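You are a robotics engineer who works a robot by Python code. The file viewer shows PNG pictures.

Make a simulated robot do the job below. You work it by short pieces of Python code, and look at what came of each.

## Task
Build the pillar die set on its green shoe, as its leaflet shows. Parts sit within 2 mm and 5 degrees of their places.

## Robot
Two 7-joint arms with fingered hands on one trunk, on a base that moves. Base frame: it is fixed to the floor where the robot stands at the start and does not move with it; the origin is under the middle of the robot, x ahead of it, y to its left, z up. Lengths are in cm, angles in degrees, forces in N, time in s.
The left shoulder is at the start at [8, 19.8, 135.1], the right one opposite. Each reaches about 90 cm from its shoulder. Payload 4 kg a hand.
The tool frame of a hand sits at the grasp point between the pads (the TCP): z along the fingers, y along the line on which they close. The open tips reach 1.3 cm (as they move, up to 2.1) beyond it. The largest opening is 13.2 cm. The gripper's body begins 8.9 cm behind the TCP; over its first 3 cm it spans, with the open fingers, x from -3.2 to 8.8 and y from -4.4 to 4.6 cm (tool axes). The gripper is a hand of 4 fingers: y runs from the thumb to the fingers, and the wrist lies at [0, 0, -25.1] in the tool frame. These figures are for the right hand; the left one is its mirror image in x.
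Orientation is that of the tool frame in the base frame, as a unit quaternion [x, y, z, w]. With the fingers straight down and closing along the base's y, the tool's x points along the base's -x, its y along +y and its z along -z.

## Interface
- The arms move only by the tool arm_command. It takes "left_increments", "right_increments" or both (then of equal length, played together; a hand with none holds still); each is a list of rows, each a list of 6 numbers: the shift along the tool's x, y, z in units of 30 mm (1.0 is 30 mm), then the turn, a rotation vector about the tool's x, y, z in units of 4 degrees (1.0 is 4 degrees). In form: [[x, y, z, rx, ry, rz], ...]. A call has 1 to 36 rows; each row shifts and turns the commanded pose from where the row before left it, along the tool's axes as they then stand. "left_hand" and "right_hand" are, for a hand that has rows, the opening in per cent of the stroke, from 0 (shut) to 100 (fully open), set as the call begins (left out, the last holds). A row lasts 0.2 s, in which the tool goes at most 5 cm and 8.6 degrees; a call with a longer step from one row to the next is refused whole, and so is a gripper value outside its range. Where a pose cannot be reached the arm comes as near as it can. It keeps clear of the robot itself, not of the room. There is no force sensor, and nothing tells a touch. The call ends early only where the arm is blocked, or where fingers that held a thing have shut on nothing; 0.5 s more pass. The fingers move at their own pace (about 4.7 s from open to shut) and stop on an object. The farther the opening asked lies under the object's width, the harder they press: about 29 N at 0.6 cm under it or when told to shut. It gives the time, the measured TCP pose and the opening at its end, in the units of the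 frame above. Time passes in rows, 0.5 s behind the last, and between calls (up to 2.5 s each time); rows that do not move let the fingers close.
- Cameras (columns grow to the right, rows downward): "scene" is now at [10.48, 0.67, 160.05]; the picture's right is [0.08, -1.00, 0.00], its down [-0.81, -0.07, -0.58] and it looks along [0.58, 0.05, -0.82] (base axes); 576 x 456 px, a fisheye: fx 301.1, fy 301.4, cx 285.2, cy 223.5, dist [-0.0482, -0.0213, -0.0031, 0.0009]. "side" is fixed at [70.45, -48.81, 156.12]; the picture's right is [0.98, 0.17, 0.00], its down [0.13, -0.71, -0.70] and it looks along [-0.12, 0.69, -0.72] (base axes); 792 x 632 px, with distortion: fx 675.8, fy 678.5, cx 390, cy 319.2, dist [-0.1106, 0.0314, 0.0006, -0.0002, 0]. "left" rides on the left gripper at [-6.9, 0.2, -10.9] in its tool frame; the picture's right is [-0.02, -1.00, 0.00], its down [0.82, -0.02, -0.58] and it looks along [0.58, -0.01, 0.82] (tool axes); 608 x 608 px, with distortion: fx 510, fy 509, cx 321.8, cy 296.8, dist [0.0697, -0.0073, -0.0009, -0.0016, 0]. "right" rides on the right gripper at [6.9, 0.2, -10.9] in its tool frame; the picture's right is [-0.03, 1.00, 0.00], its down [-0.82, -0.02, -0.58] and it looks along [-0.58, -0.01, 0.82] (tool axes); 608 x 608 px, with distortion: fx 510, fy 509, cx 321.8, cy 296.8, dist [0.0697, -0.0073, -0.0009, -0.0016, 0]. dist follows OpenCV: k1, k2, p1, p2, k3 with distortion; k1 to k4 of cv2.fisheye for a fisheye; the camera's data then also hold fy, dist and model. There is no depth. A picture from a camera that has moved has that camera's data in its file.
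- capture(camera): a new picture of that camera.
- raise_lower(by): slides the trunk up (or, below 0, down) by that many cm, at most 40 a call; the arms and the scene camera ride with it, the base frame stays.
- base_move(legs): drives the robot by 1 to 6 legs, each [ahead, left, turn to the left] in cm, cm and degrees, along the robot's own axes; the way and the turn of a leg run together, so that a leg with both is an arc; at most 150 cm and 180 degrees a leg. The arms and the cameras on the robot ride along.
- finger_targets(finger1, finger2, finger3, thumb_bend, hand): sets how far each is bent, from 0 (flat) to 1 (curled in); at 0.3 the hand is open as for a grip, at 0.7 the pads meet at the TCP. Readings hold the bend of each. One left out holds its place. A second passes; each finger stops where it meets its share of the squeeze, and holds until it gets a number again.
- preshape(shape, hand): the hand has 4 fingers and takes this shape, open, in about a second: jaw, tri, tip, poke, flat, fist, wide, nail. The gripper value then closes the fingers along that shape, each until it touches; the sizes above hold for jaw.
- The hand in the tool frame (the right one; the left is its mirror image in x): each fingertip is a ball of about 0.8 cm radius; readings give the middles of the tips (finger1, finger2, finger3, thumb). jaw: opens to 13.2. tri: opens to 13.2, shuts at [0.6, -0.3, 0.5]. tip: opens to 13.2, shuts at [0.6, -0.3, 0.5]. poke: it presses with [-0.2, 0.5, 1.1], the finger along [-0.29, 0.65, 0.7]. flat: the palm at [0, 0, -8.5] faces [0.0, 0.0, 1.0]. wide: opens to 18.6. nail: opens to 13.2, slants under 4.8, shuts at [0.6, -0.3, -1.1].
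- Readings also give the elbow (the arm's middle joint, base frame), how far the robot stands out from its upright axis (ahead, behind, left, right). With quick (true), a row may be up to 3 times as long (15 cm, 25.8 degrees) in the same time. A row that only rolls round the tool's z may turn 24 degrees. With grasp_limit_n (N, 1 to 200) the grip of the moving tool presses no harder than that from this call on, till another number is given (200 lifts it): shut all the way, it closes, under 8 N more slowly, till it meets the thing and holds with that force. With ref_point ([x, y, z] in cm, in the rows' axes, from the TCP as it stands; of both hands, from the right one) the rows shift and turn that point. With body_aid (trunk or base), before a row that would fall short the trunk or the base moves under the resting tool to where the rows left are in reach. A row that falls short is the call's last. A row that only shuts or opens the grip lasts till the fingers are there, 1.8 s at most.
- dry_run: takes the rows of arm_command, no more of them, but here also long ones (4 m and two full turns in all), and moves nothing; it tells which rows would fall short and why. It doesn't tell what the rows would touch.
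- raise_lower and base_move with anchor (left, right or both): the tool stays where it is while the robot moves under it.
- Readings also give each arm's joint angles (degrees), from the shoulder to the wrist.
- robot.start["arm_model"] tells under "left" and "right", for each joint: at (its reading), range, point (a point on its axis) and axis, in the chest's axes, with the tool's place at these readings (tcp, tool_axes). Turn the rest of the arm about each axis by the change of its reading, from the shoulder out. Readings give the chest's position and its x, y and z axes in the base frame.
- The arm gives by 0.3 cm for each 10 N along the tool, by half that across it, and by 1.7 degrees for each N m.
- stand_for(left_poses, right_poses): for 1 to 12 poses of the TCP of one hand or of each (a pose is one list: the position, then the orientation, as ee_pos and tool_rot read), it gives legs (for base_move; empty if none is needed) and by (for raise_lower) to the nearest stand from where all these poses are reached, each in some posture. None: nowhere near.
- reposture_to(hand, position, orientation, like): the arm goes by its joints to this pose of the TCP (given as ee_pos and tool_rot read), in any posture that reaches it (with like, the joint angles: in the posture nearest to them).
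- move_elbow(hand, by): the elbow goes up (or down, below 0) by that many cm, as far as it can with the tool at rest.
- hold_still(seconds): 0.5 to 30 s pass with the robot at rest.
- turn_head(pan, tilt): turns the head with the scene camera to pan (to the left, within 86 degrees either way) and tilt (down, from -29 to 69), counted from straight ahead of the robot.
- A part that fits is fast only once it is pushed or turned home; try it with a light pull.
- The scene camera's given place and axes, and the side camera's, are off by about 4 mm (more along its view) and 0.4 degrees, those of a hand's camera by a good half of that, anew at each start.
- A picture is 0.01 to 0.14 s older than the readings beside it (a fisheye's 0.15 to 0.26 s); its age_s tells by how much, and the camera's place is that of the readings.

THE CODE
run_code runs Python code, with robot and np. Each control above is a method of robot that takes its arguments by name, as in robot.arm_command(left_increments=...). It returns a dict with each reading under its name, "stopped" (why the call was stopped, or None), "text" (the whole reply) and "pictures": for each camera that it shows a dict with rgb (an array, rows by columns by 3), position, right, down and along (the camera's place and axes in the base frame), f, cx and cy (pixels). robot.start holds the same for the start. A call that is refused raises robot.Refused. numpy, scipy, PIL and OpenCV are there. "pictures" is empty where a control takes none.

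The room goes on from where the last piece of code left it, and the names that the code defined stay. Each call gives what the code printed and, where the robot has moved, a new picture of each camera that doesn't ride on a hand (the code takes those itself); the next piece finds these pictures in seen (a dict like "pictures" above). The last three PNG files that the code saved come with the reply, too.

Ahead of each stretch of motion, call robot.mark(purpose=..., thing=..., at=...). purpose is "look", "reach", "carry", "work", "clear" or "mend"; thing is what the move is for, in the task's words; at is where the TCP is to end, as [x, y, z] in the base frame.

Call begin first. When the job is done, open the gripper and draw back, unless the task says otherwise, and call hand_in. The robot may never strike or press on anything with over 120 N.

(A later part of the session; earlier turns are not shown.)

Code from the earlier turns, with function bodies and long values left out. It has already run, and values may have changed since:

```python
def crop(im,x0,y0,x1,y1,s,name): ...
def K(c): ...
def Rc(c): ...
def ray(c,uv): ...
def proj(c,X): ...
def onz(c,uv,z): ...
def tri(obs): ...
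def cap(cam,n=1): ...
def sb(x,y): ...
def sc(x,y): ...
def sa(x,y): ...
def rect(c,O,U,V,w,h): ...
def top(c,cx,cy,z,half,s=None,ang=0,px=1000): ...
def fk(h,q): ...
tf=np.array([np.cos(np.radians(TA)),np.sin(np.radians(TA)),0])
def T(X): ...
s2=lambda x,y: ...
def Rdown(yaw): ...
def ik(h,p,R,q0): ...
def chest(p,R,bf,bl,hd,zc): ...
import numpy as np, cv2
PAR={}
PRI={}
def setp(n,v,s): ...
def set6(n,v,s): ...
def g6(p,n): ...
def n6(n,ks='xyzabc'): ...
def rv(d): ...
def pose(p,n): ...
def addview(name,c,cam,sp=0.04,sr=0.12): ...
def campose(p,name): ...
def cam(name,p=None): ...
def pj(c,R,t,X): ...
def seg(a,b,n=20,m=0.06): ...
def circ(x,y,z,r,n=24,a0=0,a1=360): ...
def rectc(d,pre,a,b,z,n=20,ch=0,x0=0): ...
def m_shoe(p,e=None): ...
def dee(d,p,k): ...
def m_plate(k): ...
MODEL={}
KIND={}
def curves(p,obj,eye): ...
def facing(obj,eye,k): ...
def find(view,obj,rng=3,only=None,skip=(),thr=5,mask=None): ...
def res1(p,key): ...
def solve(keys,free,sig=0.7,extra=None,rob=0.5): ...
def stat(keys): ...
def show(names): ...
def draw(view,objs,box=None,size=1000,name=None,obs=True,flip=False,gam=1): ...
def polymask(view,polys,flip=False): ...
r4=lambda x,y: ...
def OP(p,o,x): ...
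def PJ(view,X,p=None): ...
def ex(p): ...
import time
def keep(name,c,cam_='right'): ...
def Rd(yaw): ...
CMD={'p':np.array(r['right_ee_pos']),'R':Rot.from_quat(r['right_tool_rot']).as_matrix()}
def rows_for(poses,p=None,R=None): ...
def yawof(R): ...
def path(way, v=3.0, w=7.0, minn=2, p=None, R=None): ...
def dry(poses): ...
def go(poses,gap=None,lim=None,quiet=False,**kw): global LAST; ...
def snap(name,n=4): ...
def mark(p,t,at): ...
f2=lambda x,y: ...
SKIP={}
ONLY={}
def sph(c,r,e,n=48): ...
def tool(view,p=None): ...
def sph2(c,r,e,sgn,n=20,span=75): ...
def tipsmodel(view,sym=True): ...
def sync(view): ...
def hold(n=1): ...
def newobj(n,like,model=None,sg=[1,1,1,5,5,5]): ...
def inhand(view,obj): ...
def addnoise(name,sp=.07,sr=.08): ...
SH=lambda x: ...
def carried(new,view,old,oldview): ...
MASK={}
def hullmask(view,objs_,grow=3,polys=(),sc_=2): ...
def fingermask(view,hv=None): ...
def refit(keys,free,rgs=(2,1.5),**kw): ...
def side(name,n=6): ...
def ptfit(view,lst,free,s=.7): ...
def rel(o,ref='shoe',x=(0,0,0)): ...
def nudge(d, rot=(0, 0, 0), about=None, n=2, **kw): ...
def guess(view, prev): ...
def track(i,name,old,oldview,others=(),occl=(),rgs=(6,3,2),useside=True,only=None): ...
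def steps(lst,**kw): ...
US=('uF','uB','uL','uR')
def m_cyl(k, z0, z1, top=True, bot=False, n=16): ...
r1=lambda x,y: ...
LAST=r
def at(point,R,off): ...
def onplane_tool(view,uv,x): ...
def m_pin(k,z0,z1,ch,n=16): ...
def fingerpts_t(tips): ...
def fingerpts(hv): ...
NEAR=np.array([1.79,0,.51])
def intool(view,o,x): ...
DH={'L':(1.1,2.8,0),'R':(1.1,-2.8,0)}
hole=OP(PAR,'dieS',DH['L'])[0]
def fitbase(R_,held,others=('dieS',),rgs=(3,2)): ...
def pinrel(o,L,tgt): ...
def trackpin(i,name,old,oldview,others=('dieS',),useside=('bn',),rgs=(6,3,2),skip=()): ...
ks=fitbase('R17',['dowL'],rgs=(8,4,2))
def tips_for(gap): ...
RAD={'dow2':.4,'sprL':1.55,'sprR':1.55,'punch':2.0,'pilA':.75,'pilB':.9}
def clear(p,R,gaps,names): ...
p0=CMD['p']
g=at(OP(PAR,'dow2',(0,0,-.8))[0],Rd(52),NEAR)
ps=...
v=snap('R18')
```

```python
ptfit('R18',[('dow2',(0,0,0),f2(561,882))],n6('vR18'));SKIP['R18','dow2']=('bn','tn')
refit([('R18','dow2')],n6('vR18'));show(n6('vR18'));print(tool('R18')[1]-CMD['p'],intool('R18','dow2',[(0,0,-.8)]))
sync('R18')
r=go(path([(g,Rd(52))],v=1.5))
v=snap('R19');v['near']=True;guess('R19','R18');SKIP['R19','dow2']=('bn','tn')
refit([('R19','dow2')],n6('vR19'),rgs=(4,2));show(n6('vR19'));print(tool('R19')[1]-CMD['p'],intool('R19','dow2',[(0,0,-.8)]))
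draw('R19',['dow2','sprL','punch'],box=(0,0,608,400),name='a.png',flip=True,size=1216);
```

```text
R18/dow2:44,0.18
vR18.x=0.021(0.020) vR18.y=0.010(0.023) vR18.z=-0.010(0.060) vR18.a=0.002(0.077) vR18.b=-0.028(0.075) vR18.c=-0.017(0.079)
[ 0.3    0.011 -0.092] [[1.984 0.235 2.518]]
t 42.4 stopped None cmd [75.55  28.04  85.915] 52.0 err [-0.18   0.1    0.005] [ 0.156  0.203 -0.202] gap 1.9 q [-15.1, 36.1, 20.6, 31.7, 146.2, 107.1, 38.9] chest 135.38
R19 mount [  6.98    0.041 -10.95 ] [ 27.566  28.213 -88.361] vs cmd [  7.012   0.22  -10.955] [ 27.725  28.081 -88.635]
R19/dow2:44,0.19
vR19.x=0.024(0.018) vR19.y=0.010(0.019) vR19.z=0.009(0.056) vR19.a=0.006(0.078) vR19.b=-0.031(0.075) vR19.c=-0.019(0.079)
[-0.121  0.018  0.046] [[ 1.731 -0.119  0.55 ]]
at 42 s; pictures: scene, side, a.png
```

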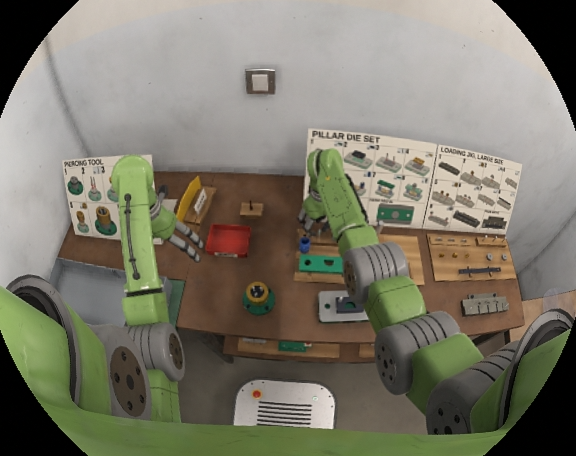

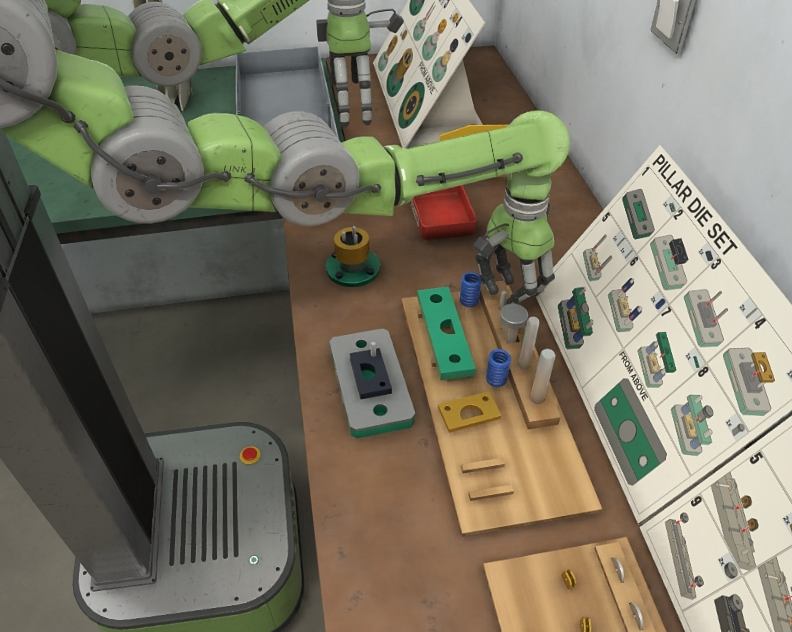

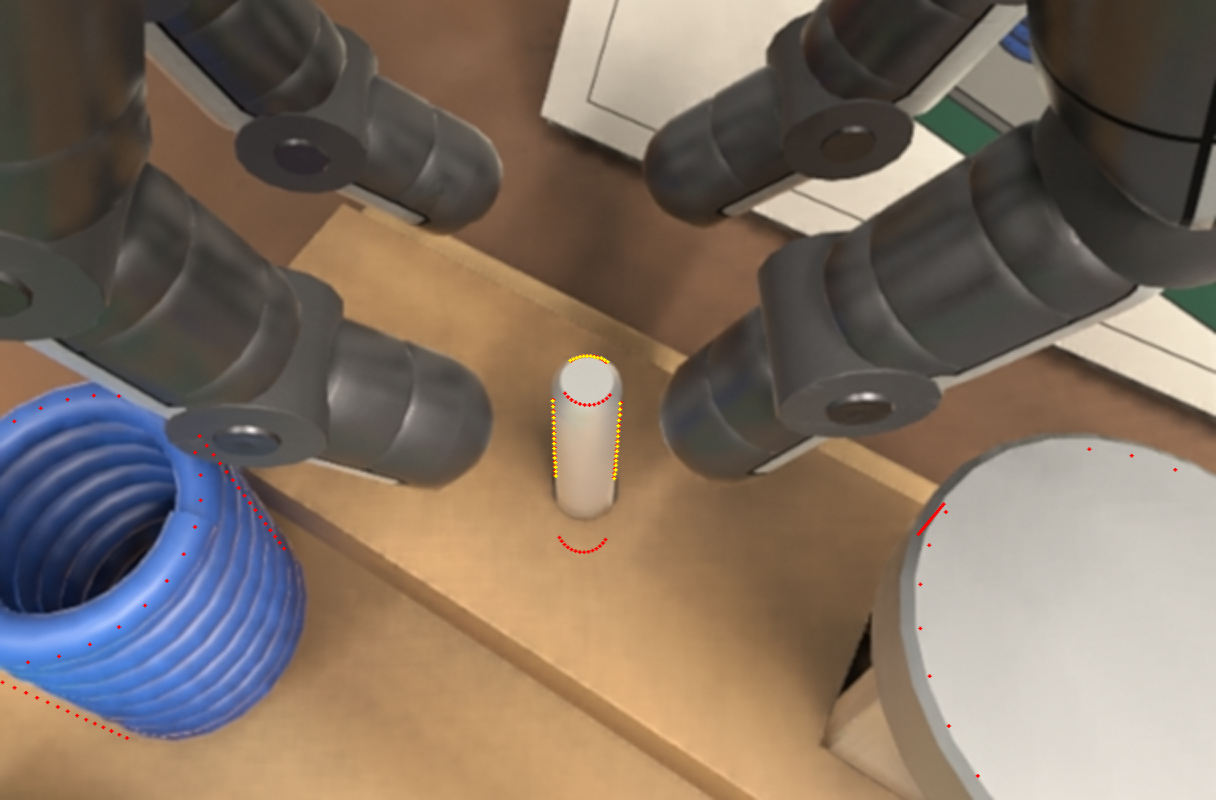

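```python
p1=CMD['p']+CMD['R']@np.array([-.04,-.1,0])
r=go([(p1,CMD['R'])]*5,gap=0,lim=8);print(r['right_fingertips'],r['right_bend'])
v=snap('R20');v['near']=True;guess('R20','R19')
draw('R20',['dow2'],box=(0,0,608,400),name='a.png',flip=True,size=1216);
```

```text
t 43.9 stopped None cmd [75.654 28.01  85.915] 52.0 err [-0.234  0.12   0.005] [ 0.309  0.151 -0.202] gap 0.21 q [-15.1, 36.2, 20.5, 31.7, 146.3, 107.0, 38.9] chest 135.38
[[1.83, 1.23, 0.49], [-1.79, 0.43, 0.47], [-1.85, -0.72, 0.46], [1.79, -0.91, 0.54]] [0.68, 0.71, 0.7, 0.69]
R20 mount [  6.943   0.057 -10.968] [ 27.41   28.181 -88.357] vs cmd [  7.021   0.281 -10.955] [ 27.731  28.127 -88.62 ]
at 44 s; pictures: scene, side, a.png
```

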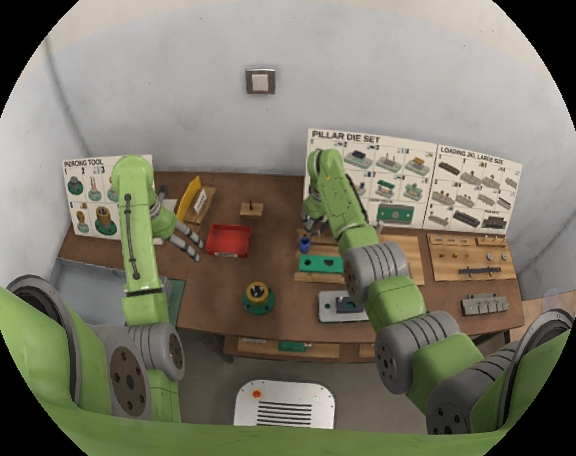

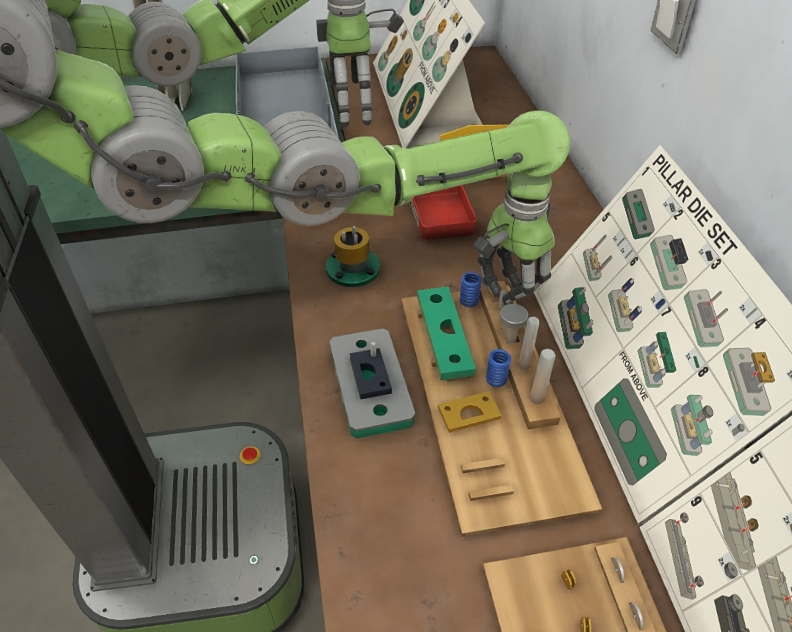

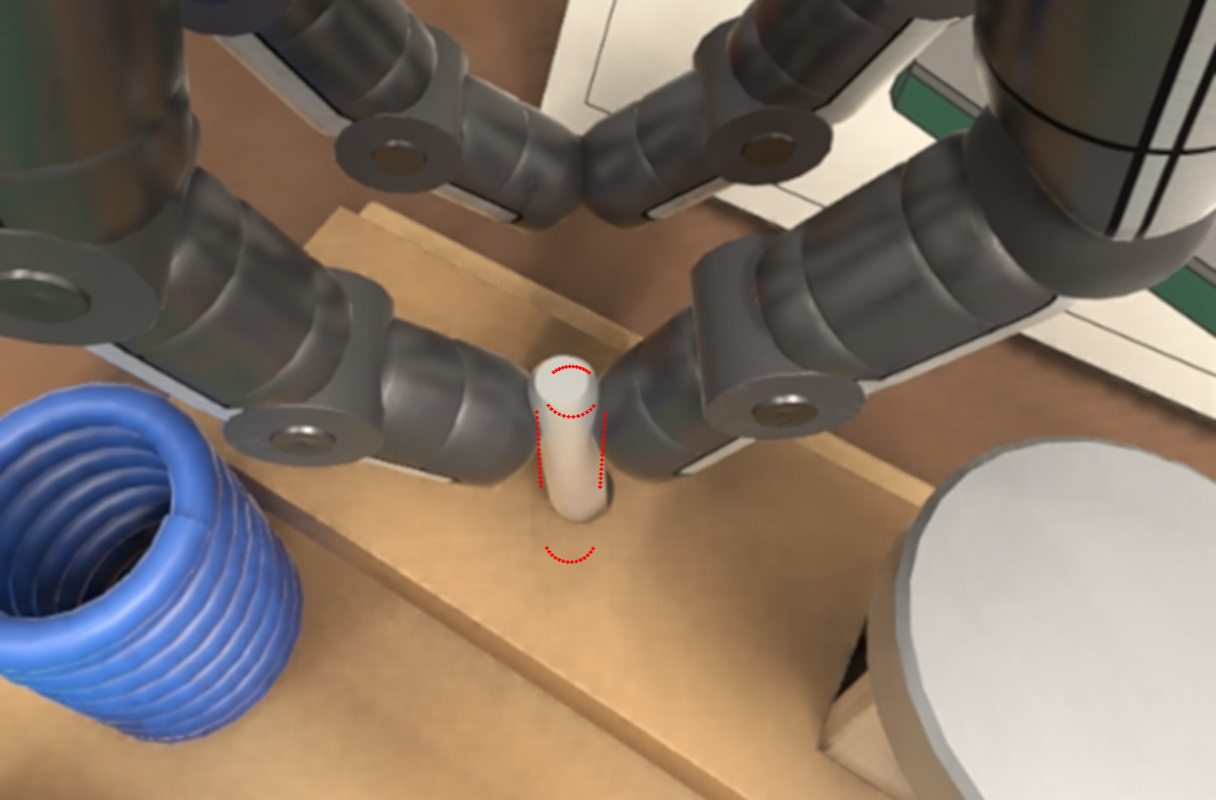

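```python
rr=robot.capture(camera='right');print({k:v for k,v in rr.items() if k!='pictures'})
v=snap('R20');v['near']=True
for k in 'xyz': PAR['vR20.'+k]=0
draw('R20',['dow2'],box=(0,0,608,400),name='a.png',flip=True,size=1216);
dry(hold(1))
```

```text
{'stopped': None, 'text': 'taken', 'taken': ''}
R20 mount [  6.943   0.057 -10.968] [ 27.41   28.181 -88.357] vs cmd [  7.021   0.281 -10.955] [ 27.731  28.127 -88.62 ]
every row is in reach
right fingertips at the last pose, as now bent (base frame): [[73.5, 27.2, 85.5], [76.2, 29.7, 85.5], [77.2, 28.9, 85.5], [75.1, 26.0, 85.5]]
at 44 s; pictures: scene, side, a.png
```

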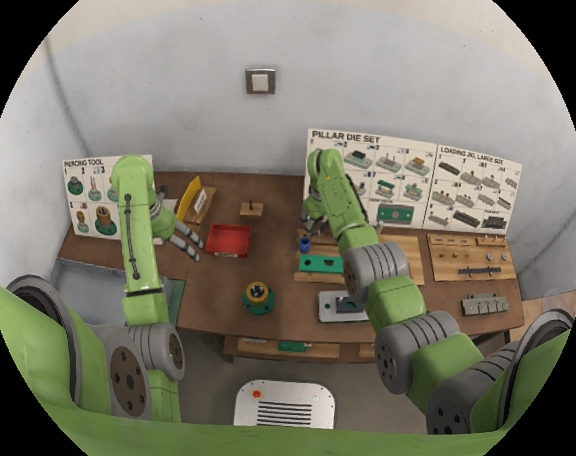

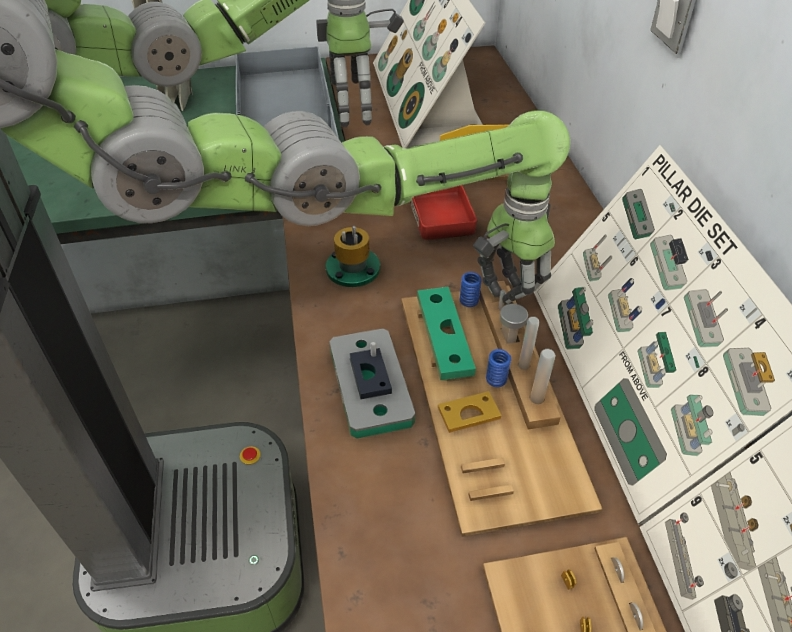

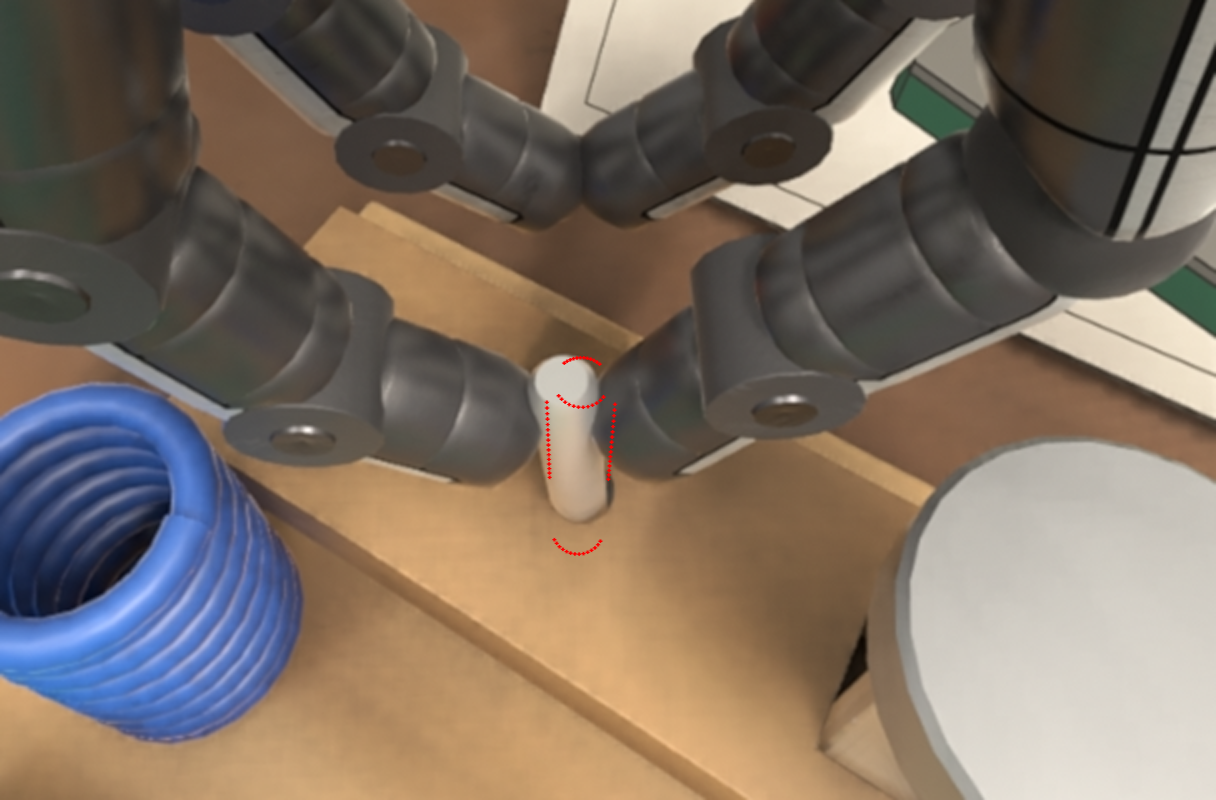

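```python
hole=OP(PAR,'dieS',DH['R'])[0]
g=at(hole+[0,0,0.9],Rd(30),(1.8,0.1,4.92))
mark('carry','second dowel',g-[0,0,3.8])
p0=CMD['p']+CMD['R']@np.array([0,-.17,0])
ps=[(p0,Rd(52)),(p0+[0,0,.2],Rd(52))]+path([(p0+[0,0,3],Rd(52)),(p0+[-.4,-.4,6.0],Rd(52)),(p0+[-7,-7.5,6.3],Rd(43)),(g+[.4,.4,1.5],Rd(30.5)),(g,Rd(30))],v=2.2,w=6,p=p0+[0,0,.2]);print(len(ps));dry(ps)
r=go(ps);print(r['right_fingertips'])
v=snap('R21');v['near']=True;side('S21',10)
carried('dow21','R21','dow2','R19');MODEL['dow21']=m_pin('w',2.9,4.8,.15)
ks=fitbase('R21',['dow21','dowL'],rgs=(6,3,2));carried('dow21','R21','dow2','R19');MODEL['dow21']=m_pin('w',2.9,4.8,.15)
draw('R21',['dow21','dieS','shoe','dowL'],box=(0,0,608,400),name='a.png',flip=True,size=1216);draw('S21',['dow21','dieS'],name='b.png');
```

```text
18
every row is in reach
right fingertips at the last pose, as now bent (base frame): [[58.5, 9.3, 88.7], [61.9, 10.6, 88.7], [62.5, 9.4, 88.7], [59.5, 7.6, 88.7]]
t 48.0 stopped None cmd [60.75   9.266 89.109] 30.0 err [-0.11  -0.106  0.031] [ 0.302  0.2   -0.093] gap 0.22 q [-3.1, -27.9, 60.1, 75.8, 127.7, 138.3, 30.1] chest 135.46
[[1.8, 1.12, 0.47], [-1.75, 0.41, 0.57], [-1.81, -0.69, 0.54], [1.86, -0.75, 0.51]]
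R21 mount [  6.969   0.014 -10.887] [ 27.49   28.013 -88.078] vs cmd [  7.113  -0.08  -10.921] [ 27.735  27.754 -88.283]
R21/shoe:67,0.48 R21/dieS:87,0.45
at 48 s; pictures: scene, side, a.png, b.png
```

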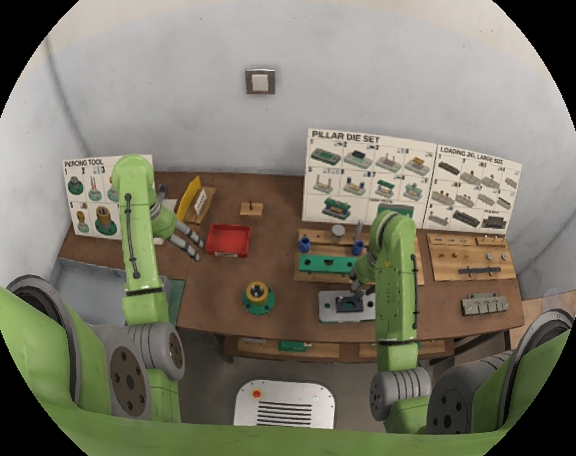

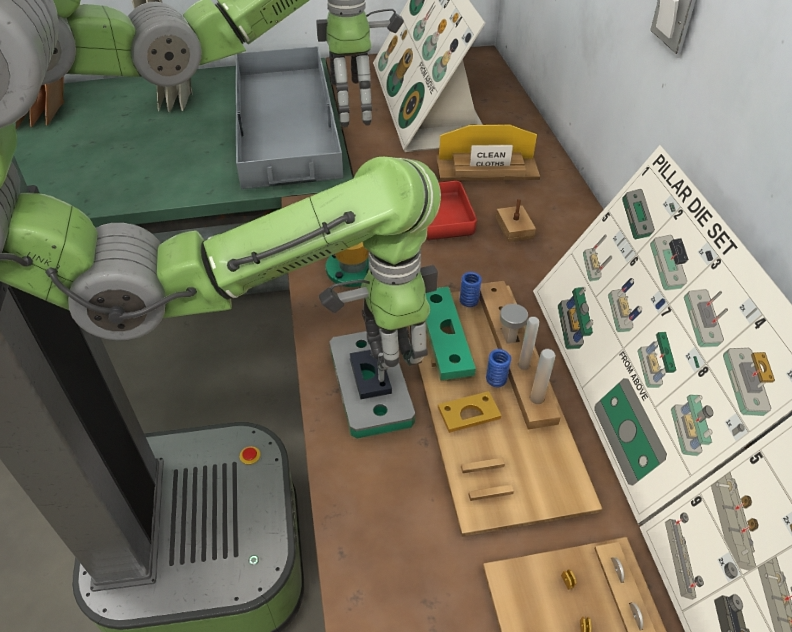

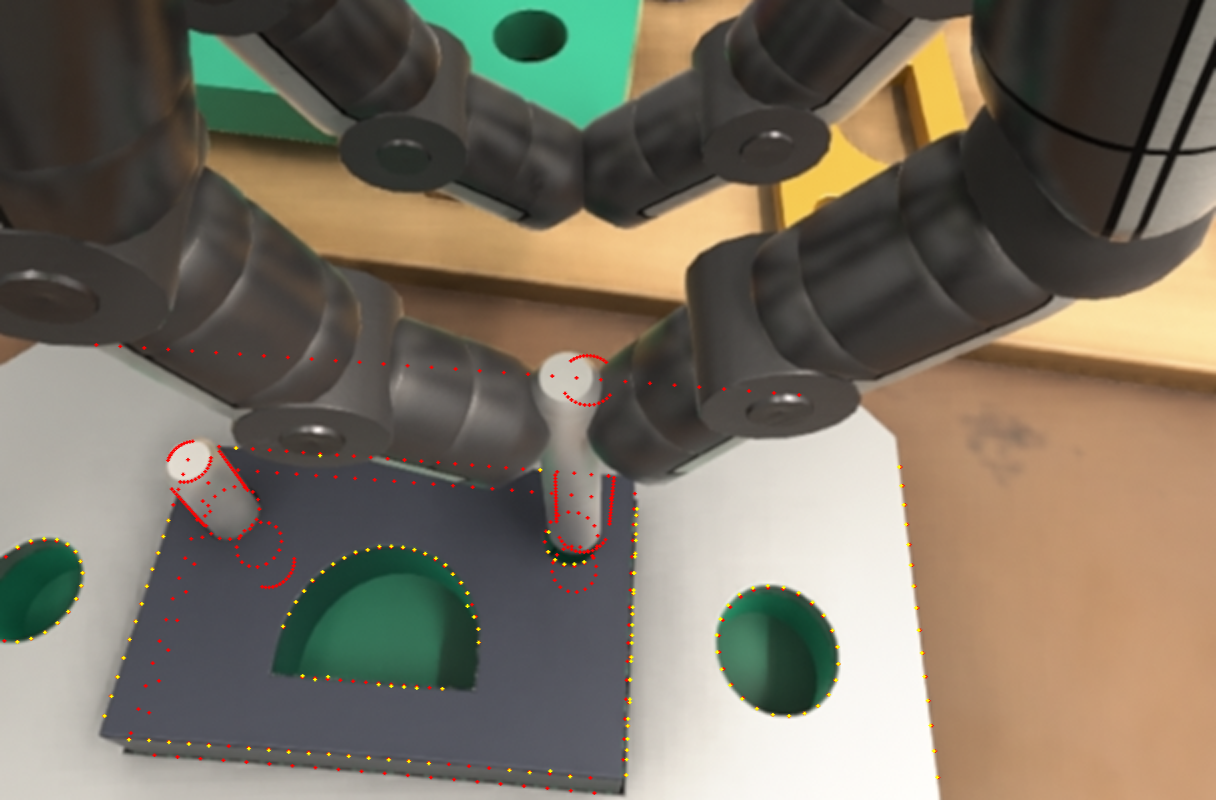

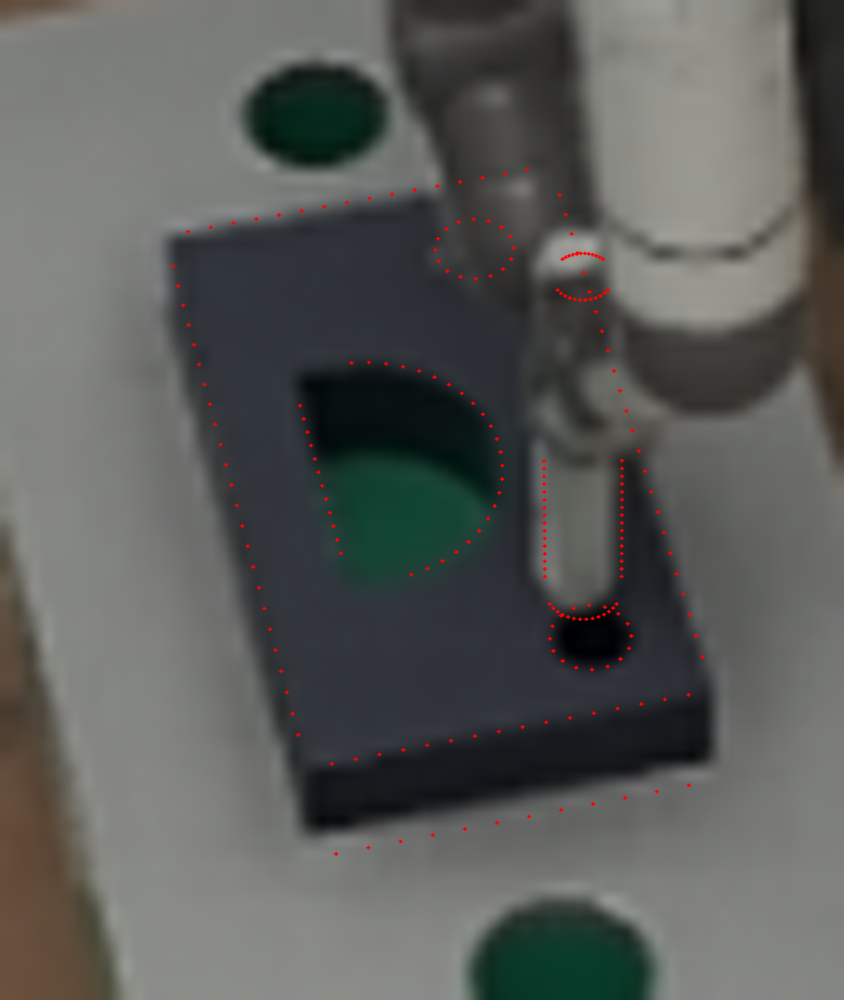

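```python
PRI['dow21.z']=(PAR['dow21.z'],.04)
ptfit('R21',[('dow21',(0,0,0),f2(567,376+416)),('dow21',(0,0,-5.05),f2(575,528+416))],n6('dow21','xyab'))
SKIP['S21','dow21']=('tf','tn')
ks=fitbase('R21',['dow21','dowL'],rgs=(2,))
refit(ks+[('R21','dow21'),('S21','dow21')],n6('vR21')+n6('dow21','xyzab')+n6('dieS','xyc'),rgs=(2.5,1.5));show(n6('vR21')+n6('dow21','xyzab'))
hole=OP(PAR,'dieS',DH['R'])[0];print(rel('dieS'))
print(pinrel('dow21',PAR['w.L'],hole),intool('R21','dow21',[(0,0,0),(0,0,-5.2)]),tool('R21')[1]-CMD['p'])
draw('R21',['dow21','dieS'],box=(260,100,380,240),name='a.png',flip=True,size=900);draw('S21',['dow21'],name='b.png',size=700,gam=.7);
```

```text
R21/shoe:54,0.42 R21/dieS:83,0.51
R21/shoe:54,0.43 R21/dieS:82,0.24 R21/dow21:70,0.10 S21/dow21:46,0.13
vR21.x=0.108(0.026) vR21.y=-0.023(0.023) vR21.z=0.059(0.018) vR21.a=0.013(0.073) vR21.b=-0.025(0.069) vR21.c=-0.028(0.060) dow21.x=59.043(0.015) dow21.y=8.370(0.017) dow21.z=89.421(0.028) dow21.a=-1.059(0.141) dow21.b=0.402(0.134)
(array([ 0.   , -0.04 ,  1.123]), array([ 0.256, -0.01 ,  0.122]))
(array([-0.175, -0.028,  0.969]), array([ 0.807, -0.795,  0.   ])) [[ 1.738  0.125 -0.379]
 [ 1.821  0.023  4.82 ]] [-0.142 -0.13  -0.067]
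at 48 s; pictures: a.png, b.png
```

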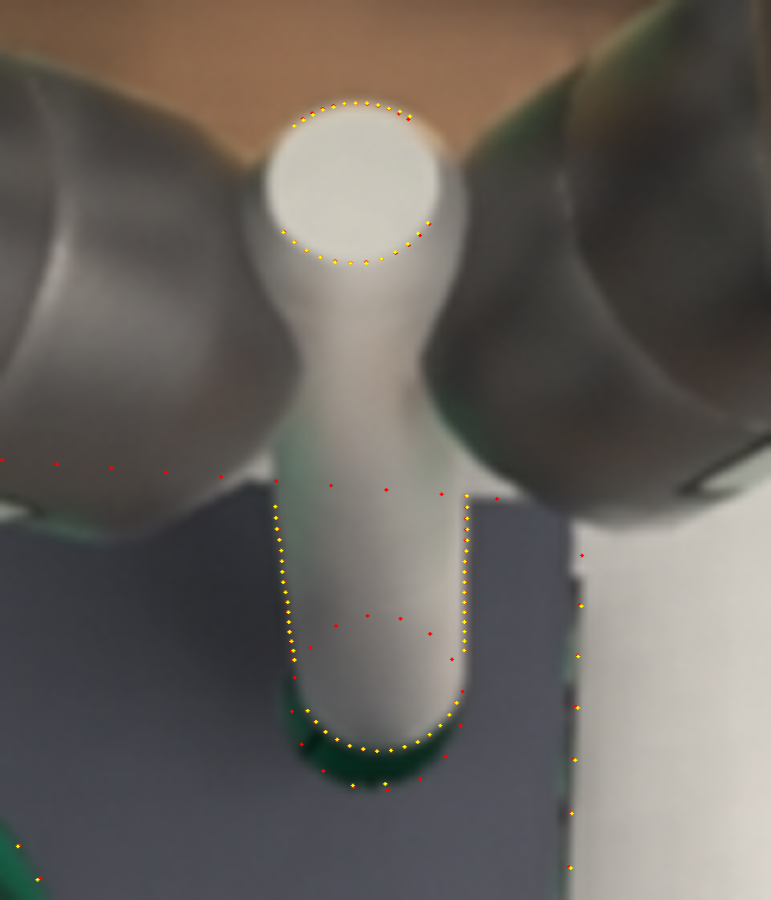

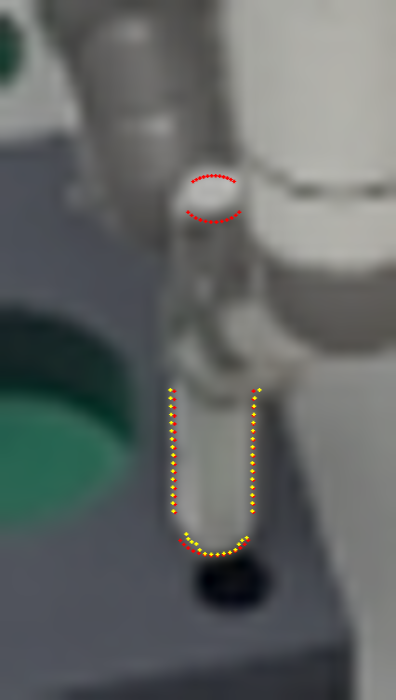

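```python
SKIP['R21','dieS']=US+('oR',)
PAR['dieS.a']=PAR['dieS.b']=0
PAR['dieS.x'],PAR['dieS.y']=SH((.02,.02,0))[:2]
vs=['R8','R9','R13','R17','R21']
for v_ in vs: SKIP[v_,'shoe']=('qF','qB','qL','qR')+US
SKIP['S18','dieS']=US+('dL',)
kk=[(v_,o) for v_ in vs for o in('shoe','dieS')]+[('S18','dieS'),('S0','shoe'),('R1','shoe'),('R2','tips'),('R2','die'),('R3','die'),('S0','die')]
fr=sum([n6('v'+v_) for v_ in vs+['R1','R2','R3']],[])+n6('dieS','xyzc')+n6('shoe','xyzc')+n6('die','xyzc')+n6('mright')+n6('mside')+['s.a','s.b','s.rL','s.rR','hy','dx','dy','d.a','d.b','d.rd','d.Dx','d.Dr','d.Df','tipr']
kk+=[('S0','top'),('R1','top'),('S0','strip'),('R9','strip')];fr+=n6('top','xyzc')+n6('strip','xyzc')
t0=time.time();refit(kk,fr,rgs=(1.5,1.2));print(time.time()-t0);show(fr);print(rel('dieS'))
refit([('R21','dow21'),('S21','dow21')],n6('dow21','xyzab'),rgs=(1.5,))
hole=OP(PAR,'dieS',DH['R'])[0]
print(pinrel('dow21',PAR['w.L'],hole),intool('R21','dow21',[(0,0,0),(0,0,-5.2)]),tool('R21')[1]-CMD['p'])
draw('R21',['dow21','dieS','shoe'],box=(100,0,608,260),name='a.png',flip=True,size=1500);
```

```text
R8/shoe:80,0.12 R8/dieS:144,0.17 R9/shoe:114,0.09 R9/dieS:147,0.16 R13/shoe:72,0.11 R13/dieS:105,0.15 R17/shoe:55,0.12 R17/dieS:106,0.18 R21/shoe:54,0.13 R21/dieS:65,0.20 S18/dieS:97,0.12 S0/shoe:258,0.11 R1/shoe:269,0.11 R2/tips:67,0.36 R2/die:145,0.19 R3/die:151,0.20 S0/die:155,0.13 S0/top:175,0.10 R1/top:181,0.12 S0/strip:171,0.12 R9/strip:172,0.13
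25.17158031463623
vR8.x=0.034(0.031) vR8.y=-0.051(0.033) vR8.z=0.054(0.029) vR8.a=0.070(0.056) vR8.b=-0.033(0.061) vR8.c=0.063(0.050) vR9.x=-0.062(0.034) vR9.y=0.064(0.035) vR9.z=-0.054(0.029) vR9.a=-0.003(0.061) vR9.b=0.013(0.057) vR9.c=0.039(0.052) vR13.x=-0.031(0.033) vR13.y=-0.027(0.033) vR13.z=0.019(0.031) vR13.a=0.010(0.071) vR13.b=0.014(0.063) vR13.c=-0.026(0.048) vR17.x=-0.002(0.031) vR17.y=-0.011(0.031) vR17.z=-0.126(0.030) vR17.a=-0.003(0.067) vR17.b=0.037(0.064) vR17.c=-0.067(0.047) vR21.x=0.068(0.035) vR21.y=0.009(0.033) vR21.z=0.043(0.032) vR21.a=-0.021(0.074) vR21.b=0.005(0.067) vR21.c=-0.060(0.052) vR1.x=0.067(0.042) vR1.y=0.015(0.043) vR1.z=0.047(0.036) vR1.a=0.004(0.064) vR1.b=-0.070(0.061) vR1.c=0.058(0.050) vR2.x=-0.047(0.039) vR2.y=-0.024(0.041) vR2.z=0.005(0.050) vR2.a=-0.031(0.073) vR2.b=0.026(0.073) vR2.c=0.002(0.071) vR3.x=-0.028(0.037) vR3.y=0.014(0.039) vR3.z=-0.002(0.050) vR3.a=-0.011(0.067) vR3.b=0.008(0.073) vR3.c=0.002(0.070) dieS.x=57.054(0.029) dieS.y=10.511(0.028) dieS.z=83.223(0.040) dieS.c=23.808(0.073) shoe.x=57.042(0.029) shoe.y=10.472(0.029) shoe.z=82.128(0.040) shoe.c=23.799(0.064) die.x=82.389(0.037) die.y=-1.405(0.042) die.z=82.500(0.055) die.c=161.822(0.092) mright.x=0.058(0.016) mright.y=0.073(0.014) mright.z=0.031(0.026) mright.a=-0.070(0.054) mright.b=0.131(0.064) mright.c=-0.043(0.049) mside.x=0.022(0.206) mside.y=0.070(0.190) mside.z=-0.148(0.094) mside.a=0.110(0.109) mside.b=0.015(0.121) mside.c=0.107(0.097) s.a=4.497(0.005) s.b=8.500(0.009) s.rL=0.821(0.003) s.rR=0.974(0.003) hy=6.203(0.006) dx=1.103(0.003) dy=2.803(0.004) d.a=2.199(0.003) d.b=3.797(0.005) d.rd=0.437(0.002) d.Dx=-0.792(0.008) d.Dr=1.540(0.006) d.Df=-1.254(0.004) tipr=0.837(0.005) top.x=66.387(0.033) top.y=20.315(0.033) top.z=83.548(0.042) top.c=199.726(0.107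) strip.x=71.486(0.030) strip.y=7.268(0.032) strip.z=81.739(0.040) strip.c=117.284(0.150)
(array([0.026, 0.031, 1.095]), array([0.   , 0.   , 0.009]))
R21/dow21:66,0.13 S21/dow21:45,0.20
(array([-0.187, -0.077,  1.021]), array([ 0.845, -0.868,  0.   ])) [[ 1.716  0.128 -0.335]
 [ 1.803  0.023  4.863]] [-0.111 -0.166 -0.039]
at 48 s; pictures: a.png
```

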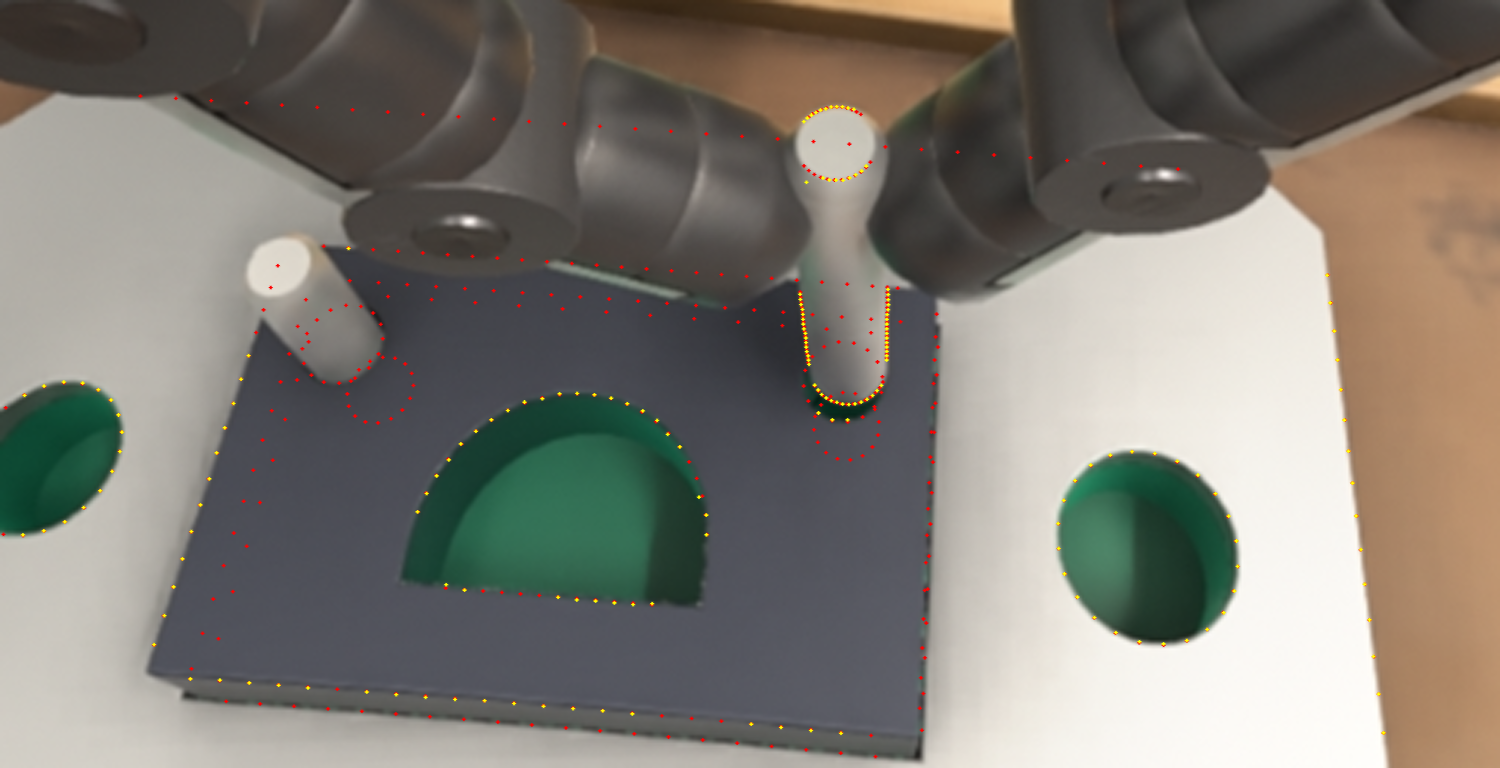

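```python
def fitbase(R_,held,others=('dieS',),rgs=(3,2)):
    fm=fingermask(R_);ks=[];st=('shoe',)+tuple(others)
    for i,b in enumerate(st):
        MASK[R_,b]=hullmask(R_,list(held)+list(st[i+1:]),grow=4)|fm
        if b in KIND:
            ks.append((R_,b));SKIP[R_,b]=US+('qF','qB','qL','qR','pF','pB','pL','pR')+XS.get(b,())
    refit(ks,n6('v'+R_),rgs=rgs);return ks
XS={'dieS':('oR',)}
sync('R21')
nudge((.16,.07,-.82),rot=(.75,-.75,0),about=OP(PAR,'dow21',(0,0,-5.2))[0],n=3)
trackpin(22,'dow','dow21','R21',others=('dieS','dowL'),useside=('bn','s1','s2'))
print(pinrel('dow22',PAR['w.L'],hole),intool('R22','dow22',[(0,0,0),(0,0,-5.2)]))
draw('R22',['dow22','dieS'],box=(260,100,380,240),name='a.png',flip=True,size=900);draw('S22',['dow22','dieS'],box=(365,355,405,400),name='b.png',size=700,gam=.7);
```

```text
t 48.8 stopped None cmd [60.725  9.145 88.275] 30.06 err [-0.015 -0.005  0.145] [-0.424  0.312 -0.153] gap 0.22 q [-2.7, -27.5, 58.2, 76.6, 129.7, 136.3, 31.3] chest 135.46
R22 mount [  6.95    0.16  -10.861] [ 27.553  27.99  -88.064] vs cmd [  6.871   0.225 -11.064] [ 26.982  27.827 -88.234]
R22/shoe:52,0.13 R22/dieS:68,0.14
R22/shoe:52,0.13 R22/dieS:68,0.14 R22/dow22:70,0.09 S22/dow22:45,0.30
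tool vs cmd [-0.059 -0.028  0.073]
(array([-0.124, -0.028,  0.293]), array([ 0.319, -0.482,  0.   ])) [[ 1.717  0.129 -0.341]
 [ 1.8    0.025  4.857]]
at 49 s; pictures: scene, side, a.png, b.png
```

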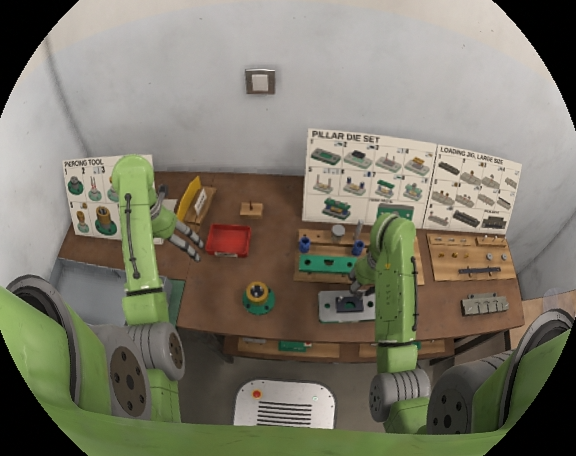

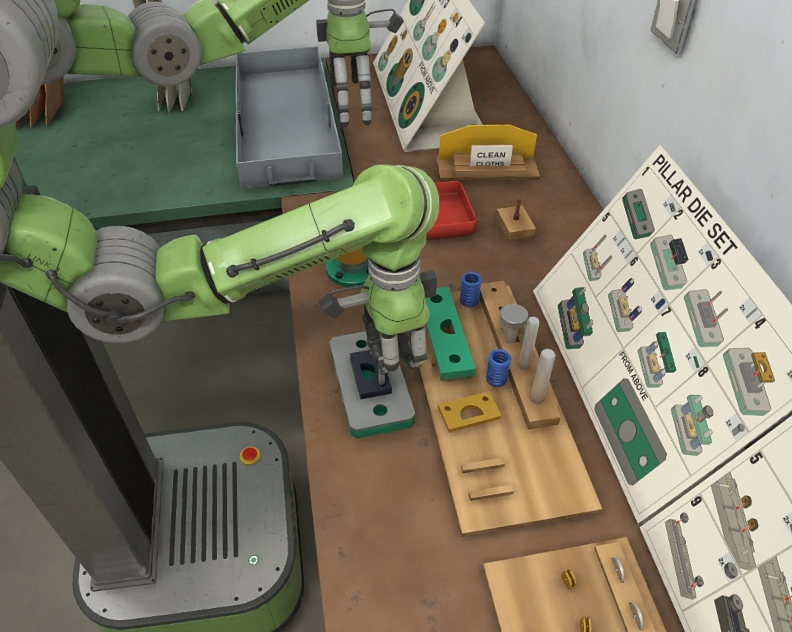

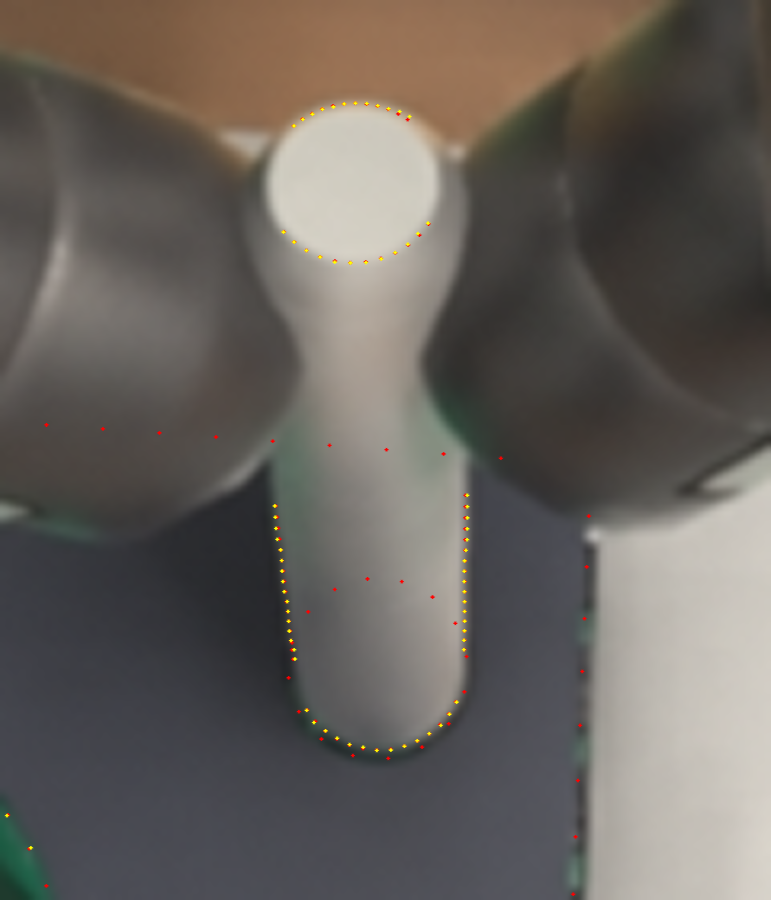

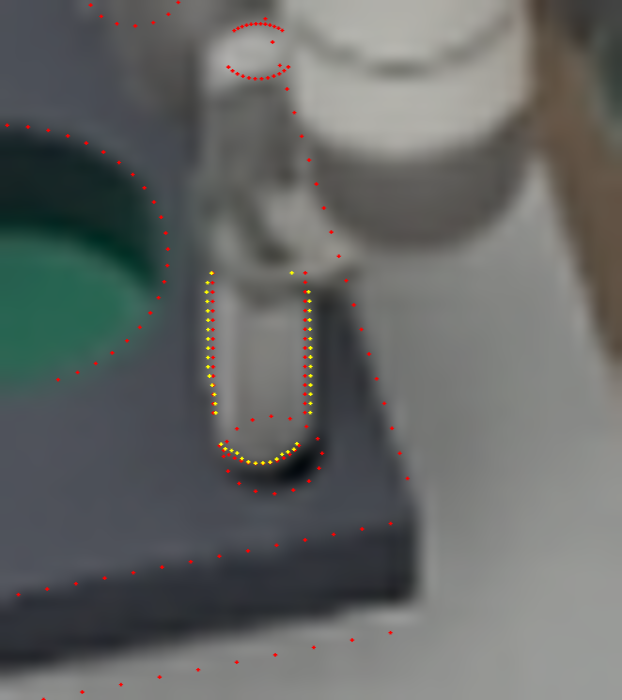

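```python
steps([(.12,.02,-.08),(0,0,-.15),(0,0,-.2),(0,0,-.3)]+[(0,0,-.45)]*5+[(0,0,-.25),(0,0,-.15)])
MODEL['dow22']=m_pin('w',.15,.3,.15)
trackpin(23,'dow','dow22','R22',others=('dieS','dowL'),useside=None,skip=('bn','s1','s2'),rgs=(8,4,2))
print(pinrel('dow23',5.2,hole),intool('R23','dow23',[(0,0,0)]),LAST['right_fingertips'])
draw('R23',['dow23','dieS'],box=(0,0,608,400),name='a.png',flip=True,size=1216);
```

```text
t 51.2 stopped None cmd [60.826  9.211 84.895] 30.06 err [-0.026  0.199  0.335] [-0.194 -0.1   -0.269] gap 0.24 q [-2.9, -24.8, 51.5, 76.8, 134.7, 128.7, 36.5] chest 135.47
R23 mount [  7.077  -0.032 -10.854] [ 27.329  28.045 -88.132] vs cmd [  6.994   0.234 -11.185] [ 27.105  28.287 -88.319]
R23/shoe:48,0.15 R23/dieS:62,0.15
R23/shoe:48,0.16 R23/dieS:60,0.14 R23/dow23:24,0.09
tool vs cmd [0.001 0.052 0.259]
(array([-0.053, -0.019, -2.944]), array([ 1.281, -2.463,  0.   ])) [[ 1.668  0.147 -0.339]] [[1.8, 1.12, 0.47], [-1.75, 0.41, 0.57], [-1.81, -0.69, 0.54], [1.86, -0.75, 0.51]]
at 51 s; pictures: scene, side, a.png
```

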